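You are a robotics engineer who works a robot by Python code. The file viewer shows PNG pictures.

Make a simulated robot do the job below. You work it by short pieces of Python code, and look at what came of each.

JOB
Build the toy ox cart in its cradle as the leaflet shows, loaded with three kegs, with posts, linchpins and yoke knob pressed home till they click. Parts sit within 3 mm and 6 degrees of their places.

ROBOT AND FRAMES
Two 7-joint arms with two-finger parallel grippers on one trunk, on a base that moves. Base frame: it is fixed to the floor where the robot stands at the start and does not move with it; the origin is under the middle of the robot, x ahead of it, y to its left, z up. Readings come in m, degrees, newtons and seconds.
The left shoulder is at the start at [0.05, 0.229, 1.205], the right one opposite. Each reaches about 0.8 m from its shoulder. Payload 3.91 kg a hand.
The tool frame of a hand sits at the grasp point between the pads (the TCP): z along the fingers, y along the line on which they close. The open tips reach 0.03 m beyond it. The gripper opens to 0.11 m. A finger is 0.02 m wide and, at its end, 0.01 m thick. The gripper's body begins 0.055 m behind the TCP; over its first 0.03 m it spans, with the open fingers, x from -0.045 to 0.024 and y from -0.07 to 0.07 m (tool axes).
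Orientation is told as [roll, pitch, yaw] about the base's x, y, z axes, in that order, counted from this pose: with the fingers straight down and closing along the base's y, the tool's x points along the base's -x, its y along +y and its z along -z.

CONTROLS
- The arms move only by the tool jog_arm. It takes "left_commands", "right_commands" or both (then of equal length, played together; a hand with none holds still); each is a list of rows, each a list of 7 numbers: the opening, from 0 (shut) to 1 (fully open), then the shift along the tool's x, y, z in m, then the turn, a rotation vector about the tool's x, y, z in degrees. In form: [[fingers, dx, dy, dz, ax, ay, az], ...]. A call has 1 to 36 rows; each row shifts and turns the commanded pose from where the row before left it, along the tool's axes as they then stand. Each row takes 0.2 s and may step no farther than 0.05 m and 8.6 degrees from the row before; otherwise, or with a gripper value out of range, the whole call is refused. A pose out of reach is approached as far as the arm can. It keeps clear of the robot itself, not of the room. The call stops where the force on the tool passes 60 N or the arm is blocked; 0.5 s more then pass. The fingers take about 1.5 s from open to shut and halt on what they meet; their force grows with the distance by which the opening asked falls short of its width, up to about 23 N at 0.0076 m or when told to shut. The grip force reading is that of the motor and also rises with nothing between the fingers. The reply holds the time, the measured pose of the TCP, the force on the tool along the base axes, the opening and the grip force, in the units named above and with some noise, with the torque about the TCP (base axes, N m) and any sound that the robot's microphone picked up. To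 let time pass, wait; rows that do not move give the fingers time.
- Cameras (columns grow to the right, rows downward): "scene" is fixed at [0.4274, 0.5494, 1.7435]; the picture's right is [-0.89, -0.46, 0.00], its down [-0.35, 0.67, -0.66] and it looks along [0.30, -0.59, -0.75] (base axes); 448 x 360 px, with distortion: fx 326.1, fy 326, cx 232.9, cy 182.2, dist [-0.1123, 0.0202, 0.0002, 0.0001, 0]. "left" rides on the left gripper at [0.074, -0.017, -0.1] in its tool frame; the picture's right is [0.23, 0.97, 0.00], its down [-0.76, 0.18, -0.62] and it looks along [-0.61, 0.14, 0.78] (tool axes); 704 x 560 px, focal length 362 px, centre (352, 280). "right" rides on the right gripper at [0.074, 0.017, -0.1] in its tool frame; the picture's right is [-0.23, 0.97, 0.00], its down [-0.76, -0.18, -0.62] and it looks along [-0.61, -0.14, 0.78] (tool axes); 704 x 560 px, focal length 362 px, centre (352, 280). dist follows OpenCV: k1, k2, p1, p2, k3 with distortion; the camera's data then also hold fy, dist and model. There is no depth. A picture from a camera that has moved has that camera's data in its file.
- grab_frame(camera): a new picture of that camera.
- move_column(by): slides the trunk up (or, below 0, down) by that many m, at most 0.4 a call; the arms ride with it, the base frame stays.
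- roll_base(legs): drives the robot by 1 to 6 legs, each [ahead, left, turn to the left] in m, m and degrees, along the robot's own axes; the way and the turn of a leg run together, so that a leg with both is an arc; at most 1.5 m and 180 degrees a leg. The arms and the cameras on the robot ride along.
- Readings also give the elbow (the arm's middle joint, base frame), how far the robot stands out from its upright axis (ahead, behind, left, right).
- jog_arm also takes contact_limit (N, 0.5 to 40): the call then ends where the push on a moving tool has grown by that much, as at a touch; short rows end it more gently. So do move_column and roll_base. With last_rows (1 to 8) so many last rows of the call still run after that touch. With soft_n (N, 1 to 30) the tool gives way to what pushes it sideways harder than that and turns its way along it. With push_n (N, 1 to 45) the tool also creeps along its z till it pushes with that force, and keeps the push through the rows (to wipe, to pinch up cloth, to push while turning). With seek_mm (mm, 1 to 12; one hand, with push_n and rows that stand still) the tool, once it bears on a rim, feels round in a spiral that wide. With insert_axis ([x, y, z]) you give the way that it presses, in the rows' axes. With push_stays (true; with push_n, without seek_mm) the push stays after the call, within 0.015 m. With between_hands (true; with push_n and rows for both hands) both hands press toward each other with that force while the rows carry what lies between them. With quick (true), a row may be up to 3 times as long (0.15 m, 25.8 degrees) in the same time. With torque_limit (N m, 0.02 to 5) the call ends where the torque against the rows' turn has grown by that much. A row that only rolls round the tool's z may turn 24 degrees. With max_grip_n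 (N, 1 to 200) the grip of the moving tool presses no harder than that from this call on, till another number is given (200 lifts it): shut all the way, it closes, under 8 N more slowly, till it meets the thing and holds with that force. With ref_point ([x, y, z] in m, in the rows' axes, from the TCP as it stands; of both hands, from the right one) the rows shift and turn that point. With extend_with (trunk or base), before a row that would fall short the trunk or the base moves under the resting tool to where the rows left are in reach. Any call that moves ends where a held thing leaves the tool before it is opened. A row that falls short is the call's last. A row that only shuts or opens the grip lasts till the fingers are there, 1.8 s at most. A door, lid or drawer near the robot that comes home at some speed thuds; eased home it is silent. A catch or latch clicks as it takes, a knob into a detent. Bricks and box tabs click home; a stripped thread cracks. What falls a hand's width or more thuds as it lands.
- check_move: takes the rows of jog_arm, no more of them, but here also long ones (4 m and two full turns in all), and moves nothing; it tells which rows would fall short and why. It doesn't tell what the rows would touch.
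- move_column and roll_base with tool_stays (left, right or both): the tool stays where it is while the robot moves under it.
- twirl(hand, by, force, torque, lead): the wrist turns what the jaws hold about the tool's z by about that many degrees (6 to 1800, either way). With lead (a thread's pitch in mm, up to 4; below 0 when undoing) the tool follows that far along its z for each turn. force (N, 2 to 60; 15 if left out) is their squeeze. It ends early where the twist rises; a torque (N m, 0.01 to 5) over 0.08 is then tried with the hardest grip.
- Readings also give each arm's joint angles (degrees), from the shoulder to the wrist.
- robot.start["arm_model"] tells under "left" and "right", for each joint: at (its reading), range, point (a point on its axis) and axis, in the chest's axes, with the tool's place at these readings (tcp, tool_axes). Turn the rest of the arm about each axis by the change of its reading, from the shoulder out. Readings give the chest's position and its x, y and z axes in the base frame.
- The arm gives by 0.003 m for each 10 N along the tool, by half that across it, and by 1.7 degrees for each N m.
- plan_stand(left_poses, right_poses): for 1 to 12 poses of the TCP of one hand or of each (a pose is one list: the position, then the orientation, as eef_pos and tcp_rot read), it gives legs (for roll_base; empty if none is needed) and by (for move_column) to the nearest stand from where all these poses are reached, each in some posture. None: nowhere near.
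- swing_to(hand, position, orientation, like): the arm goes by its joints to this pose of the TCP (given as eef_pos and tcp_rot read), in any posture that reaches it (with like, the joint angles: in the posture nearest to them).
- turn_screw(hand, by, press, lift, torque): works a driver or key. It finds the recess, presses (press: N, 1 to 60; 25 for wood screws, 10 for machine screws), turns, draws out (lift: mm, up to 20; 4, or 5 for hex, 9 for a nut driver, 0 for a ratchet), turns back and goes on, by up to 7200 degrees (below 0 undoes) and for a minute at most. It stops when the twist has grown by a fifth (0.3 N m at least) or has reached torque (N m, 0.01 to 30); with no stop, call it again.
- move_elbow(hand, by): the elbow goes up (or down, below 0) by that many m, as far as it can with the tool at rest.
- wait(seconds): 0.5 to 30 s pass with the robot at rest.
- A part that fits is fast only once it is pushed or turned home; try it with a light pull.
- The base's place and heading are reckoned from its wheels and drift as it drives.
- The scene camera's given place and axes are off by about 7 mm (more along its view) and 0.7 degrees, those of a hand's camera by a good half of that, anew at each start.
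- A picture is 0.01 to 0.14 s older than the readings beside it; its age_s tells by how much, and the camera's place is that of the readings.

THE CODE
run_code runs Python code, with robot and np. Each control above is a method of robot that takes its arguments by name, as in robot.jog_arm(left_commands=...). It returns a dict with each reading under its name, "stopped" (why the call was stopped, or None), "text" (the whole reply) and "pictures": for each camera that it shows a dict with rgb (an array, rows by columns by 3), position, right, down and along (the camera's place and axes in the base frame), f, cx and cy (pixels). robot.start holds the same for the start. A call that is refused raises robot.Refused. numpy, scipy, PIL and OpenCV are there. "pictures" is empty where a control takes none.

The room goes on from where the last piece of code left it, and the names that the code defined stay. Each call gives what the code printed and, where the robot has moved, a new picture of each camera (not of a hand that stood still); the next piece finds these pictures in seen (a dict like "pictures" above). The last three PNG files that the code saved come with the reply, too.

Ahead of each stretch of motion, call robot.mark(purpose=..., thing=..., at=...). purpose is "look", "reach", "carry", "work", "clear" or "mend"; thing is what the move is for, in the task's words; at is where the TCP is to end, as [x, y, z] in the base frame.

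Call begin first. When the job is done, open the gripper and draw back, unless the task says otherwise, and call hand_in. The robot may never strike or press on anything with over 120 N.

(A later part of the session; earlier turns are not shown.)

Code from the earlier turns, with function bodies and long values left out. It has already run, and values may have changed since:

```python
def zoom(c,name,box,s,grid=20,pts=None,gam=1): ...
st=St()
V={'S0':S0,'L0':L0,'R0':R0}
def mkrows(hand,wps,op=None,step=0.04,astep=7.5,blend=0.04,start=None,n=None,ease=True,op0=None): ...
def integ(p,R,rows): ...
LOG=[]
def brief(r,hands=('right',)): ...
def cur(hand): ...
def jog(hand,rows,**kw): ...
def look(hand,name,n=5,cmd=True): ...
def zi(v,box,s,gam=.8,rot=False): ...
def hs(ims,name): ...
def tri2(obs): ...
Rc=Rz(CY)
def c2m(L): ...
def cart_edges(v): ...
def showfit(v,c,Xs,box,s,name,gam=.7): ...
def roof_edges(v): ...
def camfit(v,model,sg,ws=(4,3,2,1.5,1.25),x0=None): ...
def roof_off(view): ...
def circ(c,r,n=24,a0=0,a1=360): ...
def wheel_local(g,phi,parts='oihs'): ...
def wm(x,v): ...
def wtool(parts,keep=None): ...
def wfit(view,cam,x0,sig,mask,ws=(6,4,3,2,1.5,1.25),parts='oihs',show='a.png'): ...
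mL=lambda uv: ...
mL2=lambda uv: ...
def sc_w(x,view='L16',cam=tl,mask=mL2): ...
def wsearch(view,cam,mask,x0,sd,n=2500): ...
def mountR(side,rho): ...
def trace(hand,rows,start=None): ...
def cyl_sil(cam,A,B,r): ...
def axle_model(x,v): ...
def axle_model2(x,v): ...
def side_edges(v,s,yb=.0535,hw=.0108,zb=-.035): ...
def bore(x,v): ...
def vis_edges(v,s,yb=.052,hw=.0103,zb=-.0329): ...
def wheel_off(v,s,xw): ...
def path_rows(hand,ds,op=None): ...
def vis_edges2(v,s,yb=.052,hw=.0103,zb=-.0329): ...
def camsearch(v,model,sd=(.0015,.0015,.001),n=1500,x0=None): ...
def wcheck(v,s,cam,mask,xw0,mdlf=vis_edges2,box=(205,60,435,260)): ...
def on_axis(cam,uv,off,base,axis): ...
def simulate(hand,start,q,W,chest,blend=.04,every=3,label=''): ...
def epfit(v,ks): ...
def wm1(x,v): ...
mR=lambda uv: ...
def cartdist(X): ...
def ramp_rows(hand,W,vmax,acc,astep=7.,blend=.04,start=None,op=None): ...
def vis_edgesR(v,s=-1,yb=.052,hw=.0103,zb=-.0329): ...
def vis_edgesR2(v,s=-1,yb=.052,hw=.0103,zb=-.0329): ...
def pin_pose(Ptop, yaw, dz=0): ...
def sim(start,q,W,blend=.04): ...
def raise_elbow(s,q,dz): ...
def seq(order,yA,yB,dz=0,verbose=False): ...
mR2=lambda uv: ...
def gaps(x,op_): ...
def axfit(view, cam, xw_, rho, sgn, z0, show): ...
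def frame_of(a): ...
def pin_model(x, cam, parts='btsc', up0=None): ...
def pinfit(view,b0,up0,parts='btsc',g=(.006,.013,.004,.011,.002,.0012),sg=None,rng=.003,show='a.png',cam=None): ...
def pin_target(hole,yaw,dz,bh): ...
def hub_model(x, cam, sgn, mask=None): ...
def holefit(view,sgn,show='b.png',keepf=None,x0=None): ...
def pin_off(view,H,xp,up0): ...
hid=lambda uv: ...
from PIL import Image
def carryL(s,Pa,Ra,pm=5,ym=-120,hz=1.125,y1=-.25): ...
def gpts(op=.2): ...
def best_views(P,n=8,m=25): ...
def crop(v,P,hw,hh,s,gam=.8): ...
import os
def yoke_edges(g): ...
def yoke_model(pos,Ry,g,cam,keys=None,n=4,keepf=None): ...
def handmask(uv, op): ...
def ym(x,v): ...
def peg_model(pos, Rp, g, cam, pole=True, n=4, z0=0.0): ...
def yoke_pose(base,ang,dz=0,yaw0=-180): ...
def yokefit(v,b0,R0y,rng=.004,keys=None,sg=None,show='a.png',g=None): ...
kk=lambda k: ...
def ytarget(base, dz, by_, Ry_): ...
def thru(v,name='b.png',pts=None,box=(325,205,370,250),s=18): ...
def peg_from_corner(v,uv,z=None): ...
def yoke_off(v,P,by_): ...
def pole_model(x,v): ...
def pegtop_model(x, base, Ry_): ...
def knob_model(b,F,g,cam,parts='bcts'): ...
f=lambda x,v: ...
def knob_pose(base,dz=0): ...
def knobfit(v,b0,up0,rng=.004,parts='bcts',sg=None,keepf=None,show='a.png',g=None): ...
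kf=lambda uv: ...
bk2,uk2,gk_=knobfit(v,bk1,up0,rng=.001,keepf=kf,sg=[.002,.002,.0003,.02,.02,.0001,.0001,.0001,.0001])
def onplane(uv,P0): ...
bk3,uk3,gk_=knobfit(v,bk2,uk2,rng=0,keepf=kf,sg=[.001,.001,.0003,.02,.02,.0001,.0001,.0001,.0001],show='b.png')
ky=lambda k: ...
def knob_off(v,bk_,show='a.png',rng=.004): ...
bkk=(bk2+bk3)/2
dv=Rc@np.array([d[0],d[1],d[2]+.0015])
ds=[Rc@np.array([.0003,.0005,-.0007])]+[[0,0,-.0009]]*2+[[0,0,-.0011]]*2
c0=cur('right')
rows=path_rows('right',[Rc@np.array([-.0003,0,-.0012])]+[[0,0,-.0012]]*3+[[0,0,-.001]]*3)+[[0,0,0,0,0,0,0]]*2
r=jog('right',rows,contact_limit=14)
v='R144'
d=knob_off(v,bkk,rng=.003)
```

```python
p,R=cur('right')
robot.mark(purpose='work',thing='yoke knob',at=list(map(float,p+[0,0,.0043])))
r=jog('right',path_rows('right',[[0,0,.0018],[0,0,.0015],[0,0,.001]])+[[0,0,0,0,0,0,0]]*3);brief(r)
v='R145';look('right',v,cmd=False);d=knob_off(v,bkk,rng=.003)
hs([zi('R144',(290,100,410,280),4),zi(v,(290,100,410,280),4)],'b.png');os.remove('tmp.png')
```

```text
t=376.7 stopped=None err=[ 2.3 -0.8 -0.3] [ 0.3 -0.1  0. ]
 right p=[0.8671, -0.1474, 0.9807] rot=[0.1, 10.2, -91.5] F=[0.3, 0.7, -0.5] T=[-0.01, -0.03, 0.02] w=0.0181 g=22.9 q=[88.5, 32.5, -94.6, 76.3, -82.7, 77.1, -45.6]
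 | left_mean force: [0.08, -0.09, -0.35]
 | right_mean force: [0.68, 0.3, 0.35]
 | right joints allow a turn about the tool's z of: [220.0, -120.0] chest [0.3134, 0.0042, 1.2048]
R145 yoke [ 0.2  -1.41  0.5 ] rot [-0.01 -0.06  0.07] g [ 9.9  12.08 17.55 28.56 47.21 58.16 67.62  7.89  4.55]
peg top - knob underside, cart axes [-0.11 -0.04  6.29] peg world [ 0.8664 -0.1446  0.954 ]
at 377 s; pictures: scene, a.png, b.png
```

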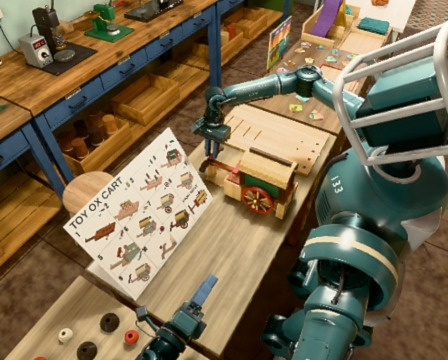

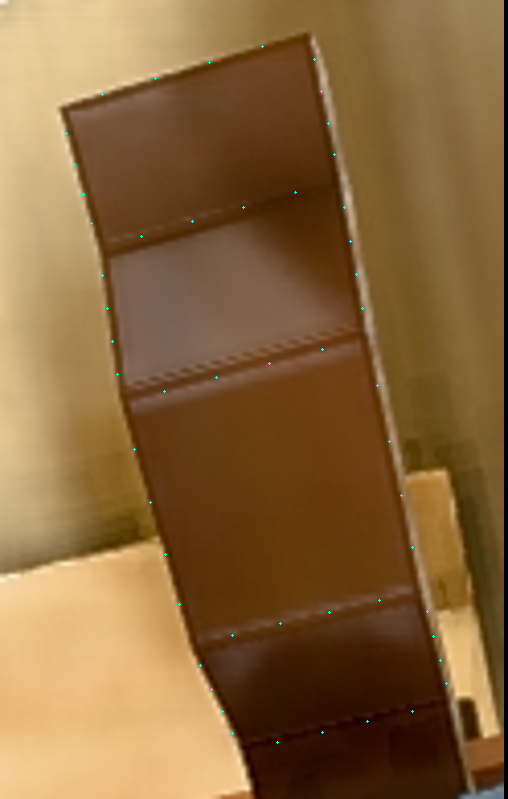

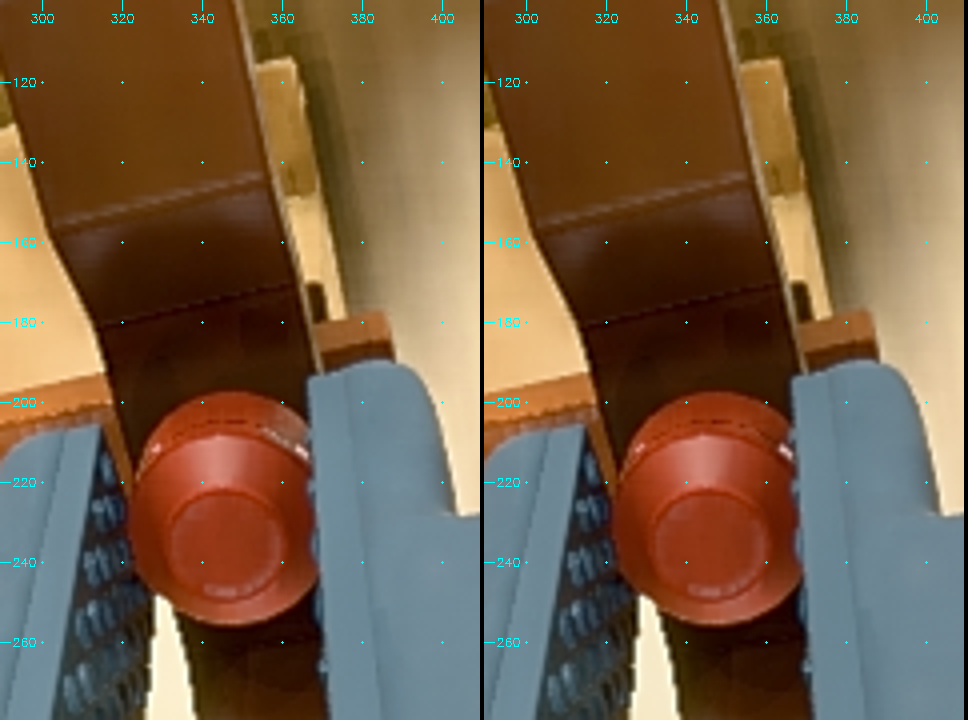

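```python
r=jog('right',path_rows('right',[[0,0,.0012]])+[[0,0,0,0,0,0,0]]*3);brief(r)
v='R146';look('right',v,cmd=False);d=knob_off(v,bkk,rng=.003,show=None)
hs([zi('R145',(290,100,410,280),4),zi(v,(290,100,410,280),4)],'b.png');os.remove('tmp.png')
```

```text
t=377.6 stopped=None err=[ 1.4 -0.9 -0.9] [ 0.2 -0.   0.1]
 right p=[0.8671, -0.1475, 0.9808] rot=[0.1, 10.2, -91.5] F=[0.3, 0.3, -1.9] T=[0.0, -0.02, 0.01] w=0.0181 g=23.4 q=[88.5, 32.5, -94.6, 76.3, -82.7, 77.2, -45.6]
 | left_mean force: [0.17, 0.0, -0.24]
 | right_mean force: [0.12, 0.4, -1.99]
 | right joints allow a turn about the tool's z of: [220.0, -120.0] chest [0.3136, 0.0041, 1.2048]
R146 yoke [ 0.11 -0.89  0.65] rot [-0.01 -0.08  0.08] g [ 9.91 12.08 17.55 28.56 47.21 58.16 67.62  7.89  4.55]
peg top - knob underside, cart axes [-0.16 -0.03  6.1 ] peg world [ 0.8659 -0.1447  0.9542]
at 378 s; pictures: scene, b.png
```

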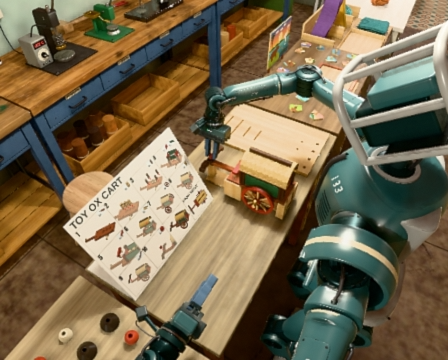

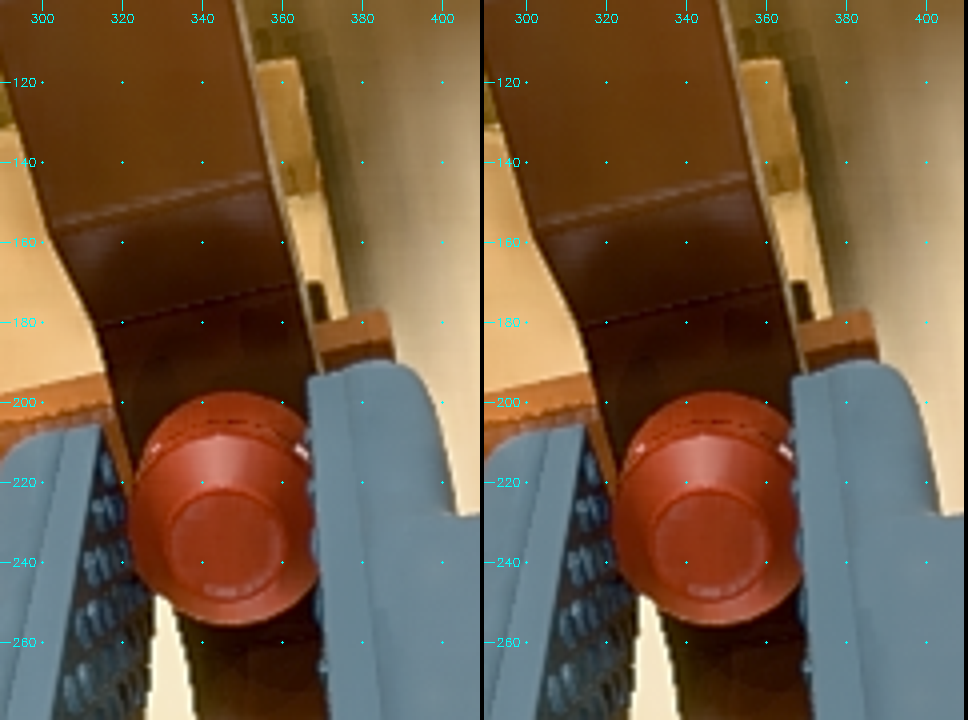

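```python
p,R=cur('right');Pe=p+[-.02,-.03,.15]
robot.mark(purpose='clear',thing='yoke knob',at=list(map(float,Pe)))
r=jog('right',path_rows('right',[[0,0,-.0009]])+[[.32,0,0,0,0,0,0]]);brief(r)
if r['right_gripper_width']>.03 and np.abs(r['right_ft_force']).max()<2:
    s0=cur('right');pre=path_rows('right',[[0,0,.006],[0,0,.012]]);s1=integ(*s0,pre)
    rows=pre+mkrows('right',[(s1[0]+[0,0,.03],R),(Pe,R)],start=s1,step=.035,op=lambda u:float(np.interp(u,[0,1,2],[.32,.4,.7])))
    ck=robot.check_move(right_commands=rows)['text'];print(ck)
    if 'every row is in reach' in ck:
        r=jog('right',rows);brief(r)
        look('right','R147');look('left','L31')
        Image.fromarray(V['R147']['rgb']).resize((1408,1120),Image.BICUBIC).save('a.png')
        hs([zi('L31',(150,0,400,150),5,gam=.9)],'b.png');os.remove('tmp.png')
```

```text
t=378.3 stopped=None err=[ 1.7 -0.8  0.3] [ 0.2 -0.1  0.1]
 right p=[0.8673, -0.1475, 0.9812] rot=[0.1, 10.2, -91.5] F=[0.4, 0.4, 0.4] T=[-0.01, 0.01, -0.01] w=0.0348 g=0.0 q=[88.5, 32.5, -94.6, 76.2, -82.7, 77.2, -45.6]
 | right joints allow a turn about the tool's z of: [220.0, -120.0] chest [0.3134, 0.0042, 1.2049]
every row is in reach
t=380.4 stopped=None err=[ 1.9 -1.5  0.5] [ 0.1 -0.  -0.1]
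 right p=[0.8466, -0.1773, 1.1311] rot=[0.1, 10.1, -91.6] F=[-0.3, -0.6, 0.7] T=[0.0, -0.01, -0.03] w=0.0774 g=0.1 q=[102.8, 37.5, -89.2, 79.5, -74.4, 93.0, -44.5]
 | right joints allow a turn about the tool's z of: [220.0, -120.0] chest [0.3134, 0.0042, 1.2048]
at 380 s; pictures: scene, right, a.png, b.png
```

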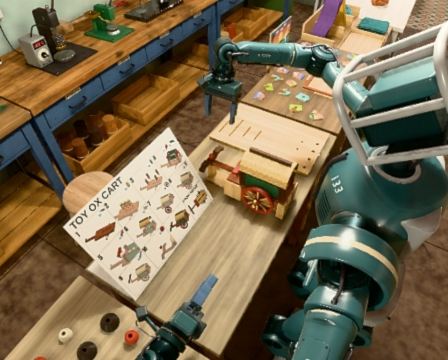

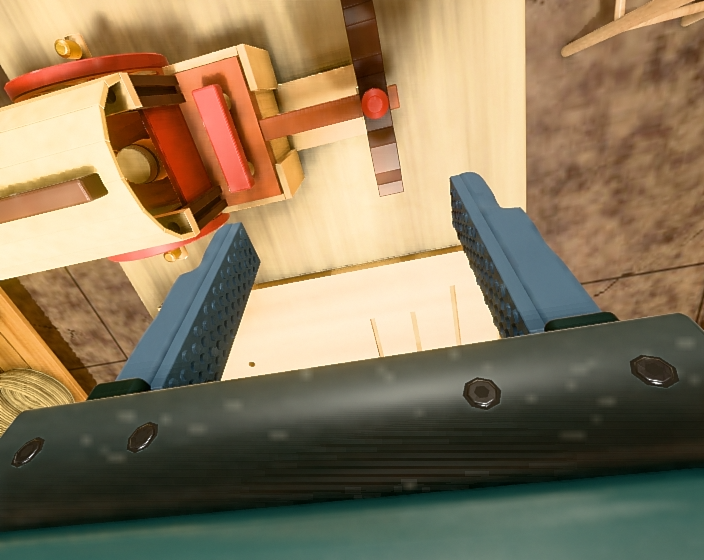

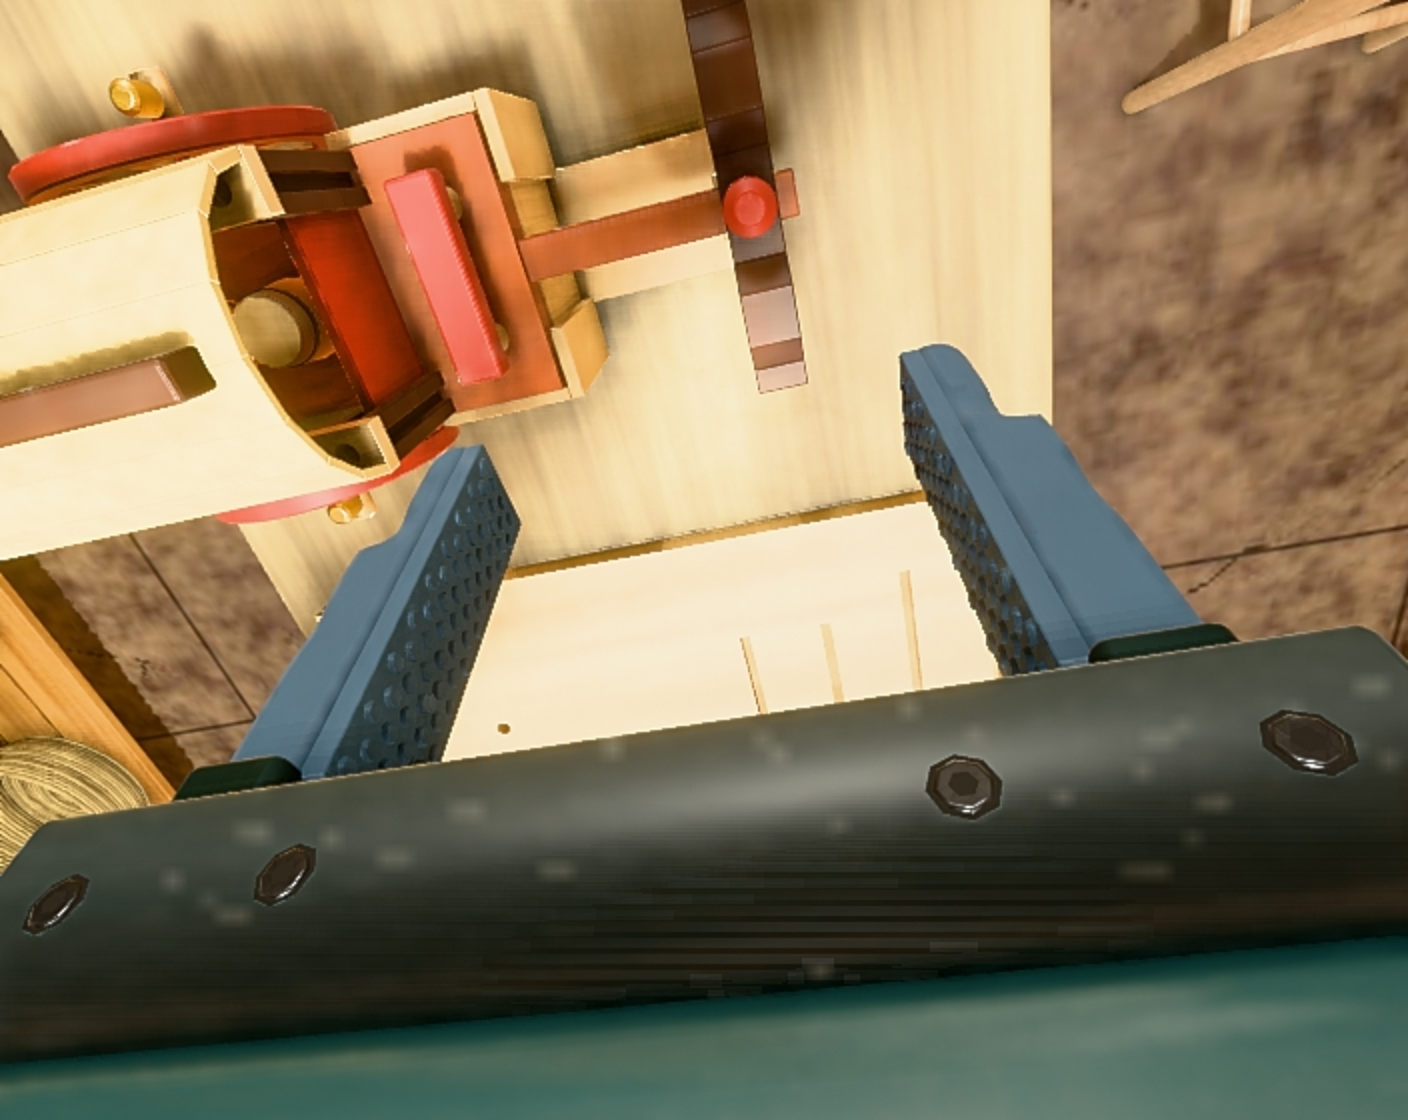

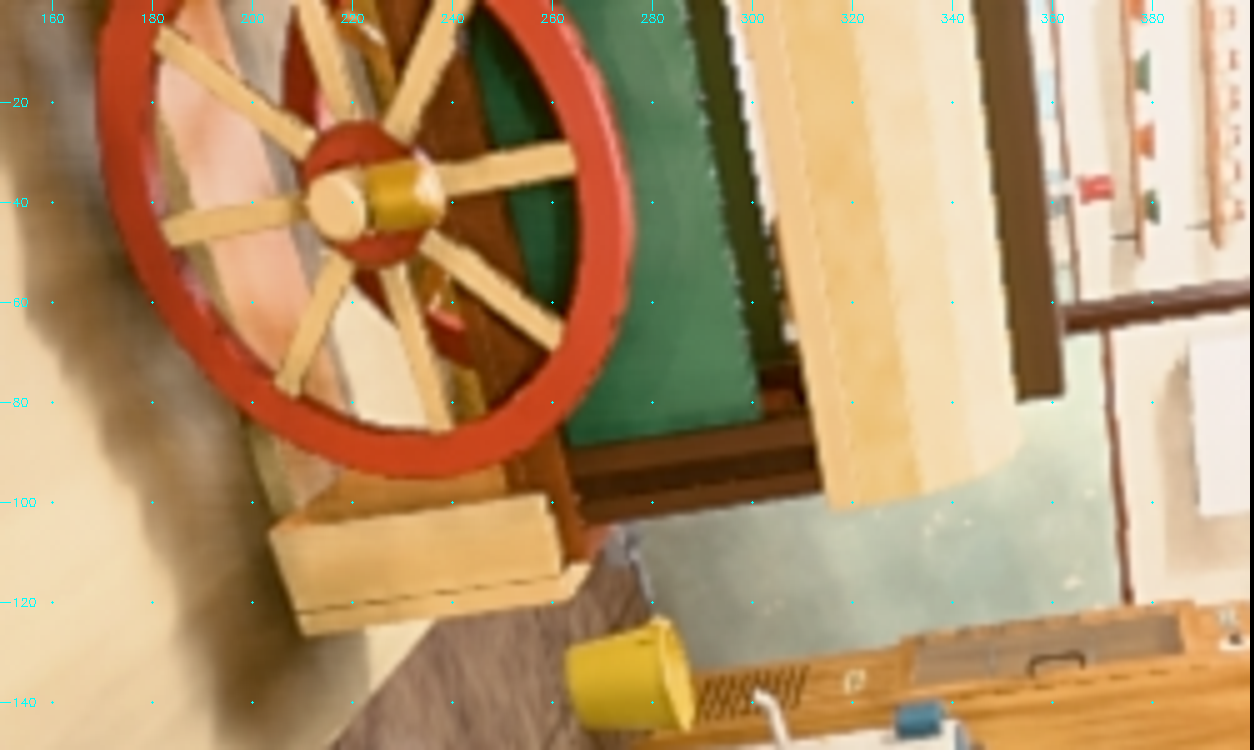

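```python
for h_,t_,txt in LOG:
    if 'heard' in txt: print([l for l in txt.split('\n') if l.startswith(('time','heard'))],np.round(t_[0],3) if t_ is not None else None)
g=robot.grab_frame(camera='scene')['pictures']['scene']['rgb']
a=np.array(Image.fromarray(V['S0']['rgb']).resize((896,720),Image.BICUBIC));b=np.array(Image.fromarray(g).resize((896,720),Image.BICUBIC))
Image.fromarray(np.hstack([a,b])).save('a.png')
zoom(g,'b.png',(190,95,345,235),6,0)
```

```text
['time: 59.8', 'heard: snap'] [ 0.718 -0.101  0.986]
['time: 71.3', 'heard: snap'] [ 0.716 -0.183  0.985]
['time: 84.4', 'heard: snap'] [ 0.582 -0.097  0.984]
['time: 97.3', 'heard: snap'] [ 0.58  -0.179  0.984]
['time: 111.4', 'heard: pop'] [ 0.582 -0.138  0.998]
['time: 118.9', 'heard: pop'] [ 0.582 -0.139  0.998]
['time: 122.4', 'heard: snap'] [ 0.583 -0.097  1.002]
['time: 123.5', 'heard: pop'] [ 0.583 -0.097  1.004]
['time: 126.2', 'heard: snap'] [ 0.583 -0.097  0.998]
['time: 146.3', 'heard: pop, pop'] [ 0.717 -0.142  0.999]
['time: 185.1', 'heard: snap'] [ 0.582 -0.179  1.023]
['time: 192.8', 'heard: snap'] [ 0.718 -0.183  1.019]
['time: 196.3', 'heard: pop'] [ 0.718 -0.183  1.02 ]
['time: 199.4', 'heard: snap'] [ 0.718 -0.183  1.015]
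['time: 204.0', 'heard: snap'] [ 0.72  -0.101  1.017]
['time: 229.3', 'heard: pop'] [ 0.639 -0.141  1.091]
['time: 236.6', 'heard: snap'] [ 0.638 -0.141  1.068]
['time: 322.8', 'heard: snap'] [ 0.648 -0.233  0.949]
['time: 343.0', 'heard: snap'] [ 0.654 -0.042  0.948]
['time: 375.4', 'heard: snap'] [ 0.865 -0.146  0.976]
at 380 s; pictures: a.png, b.png
```

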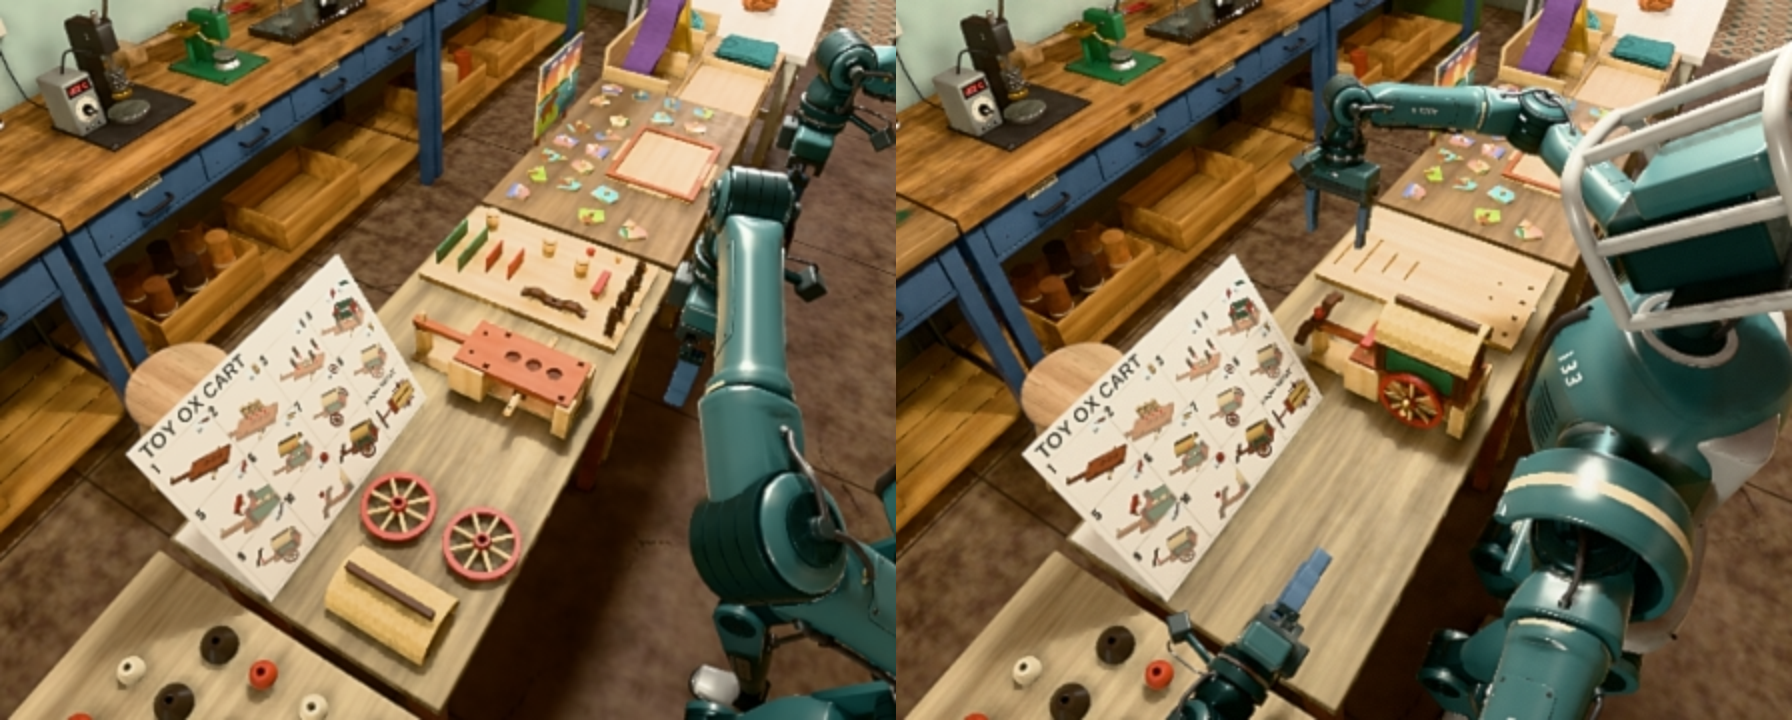

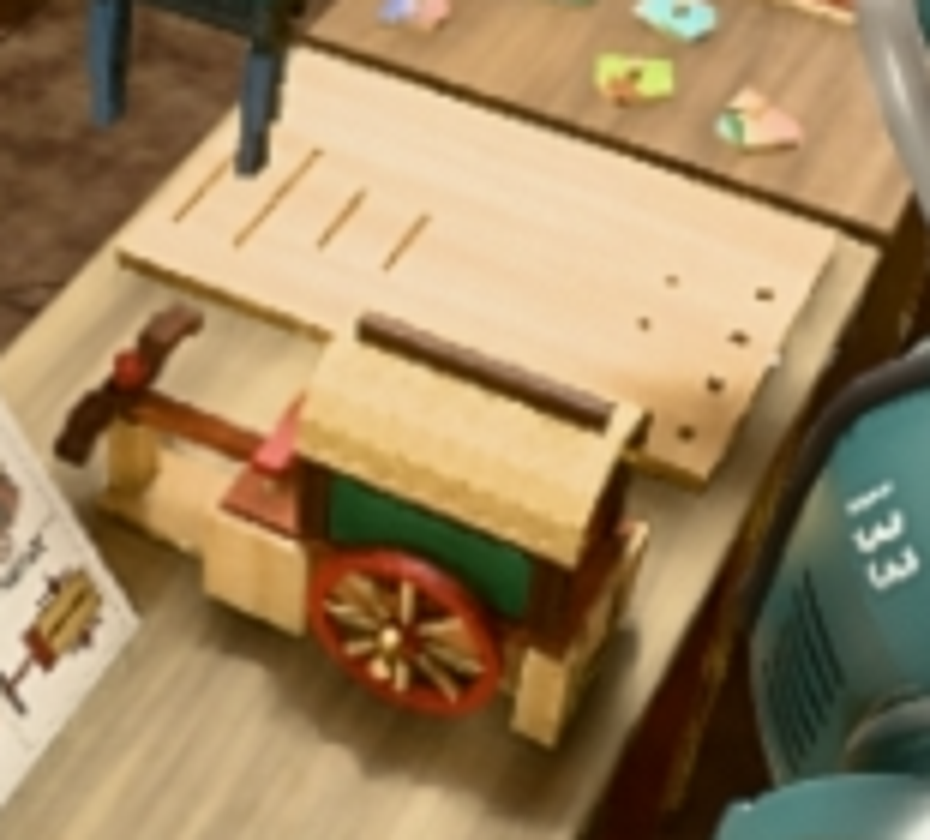

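Request:
hand_in()

```text
Handed in.
```

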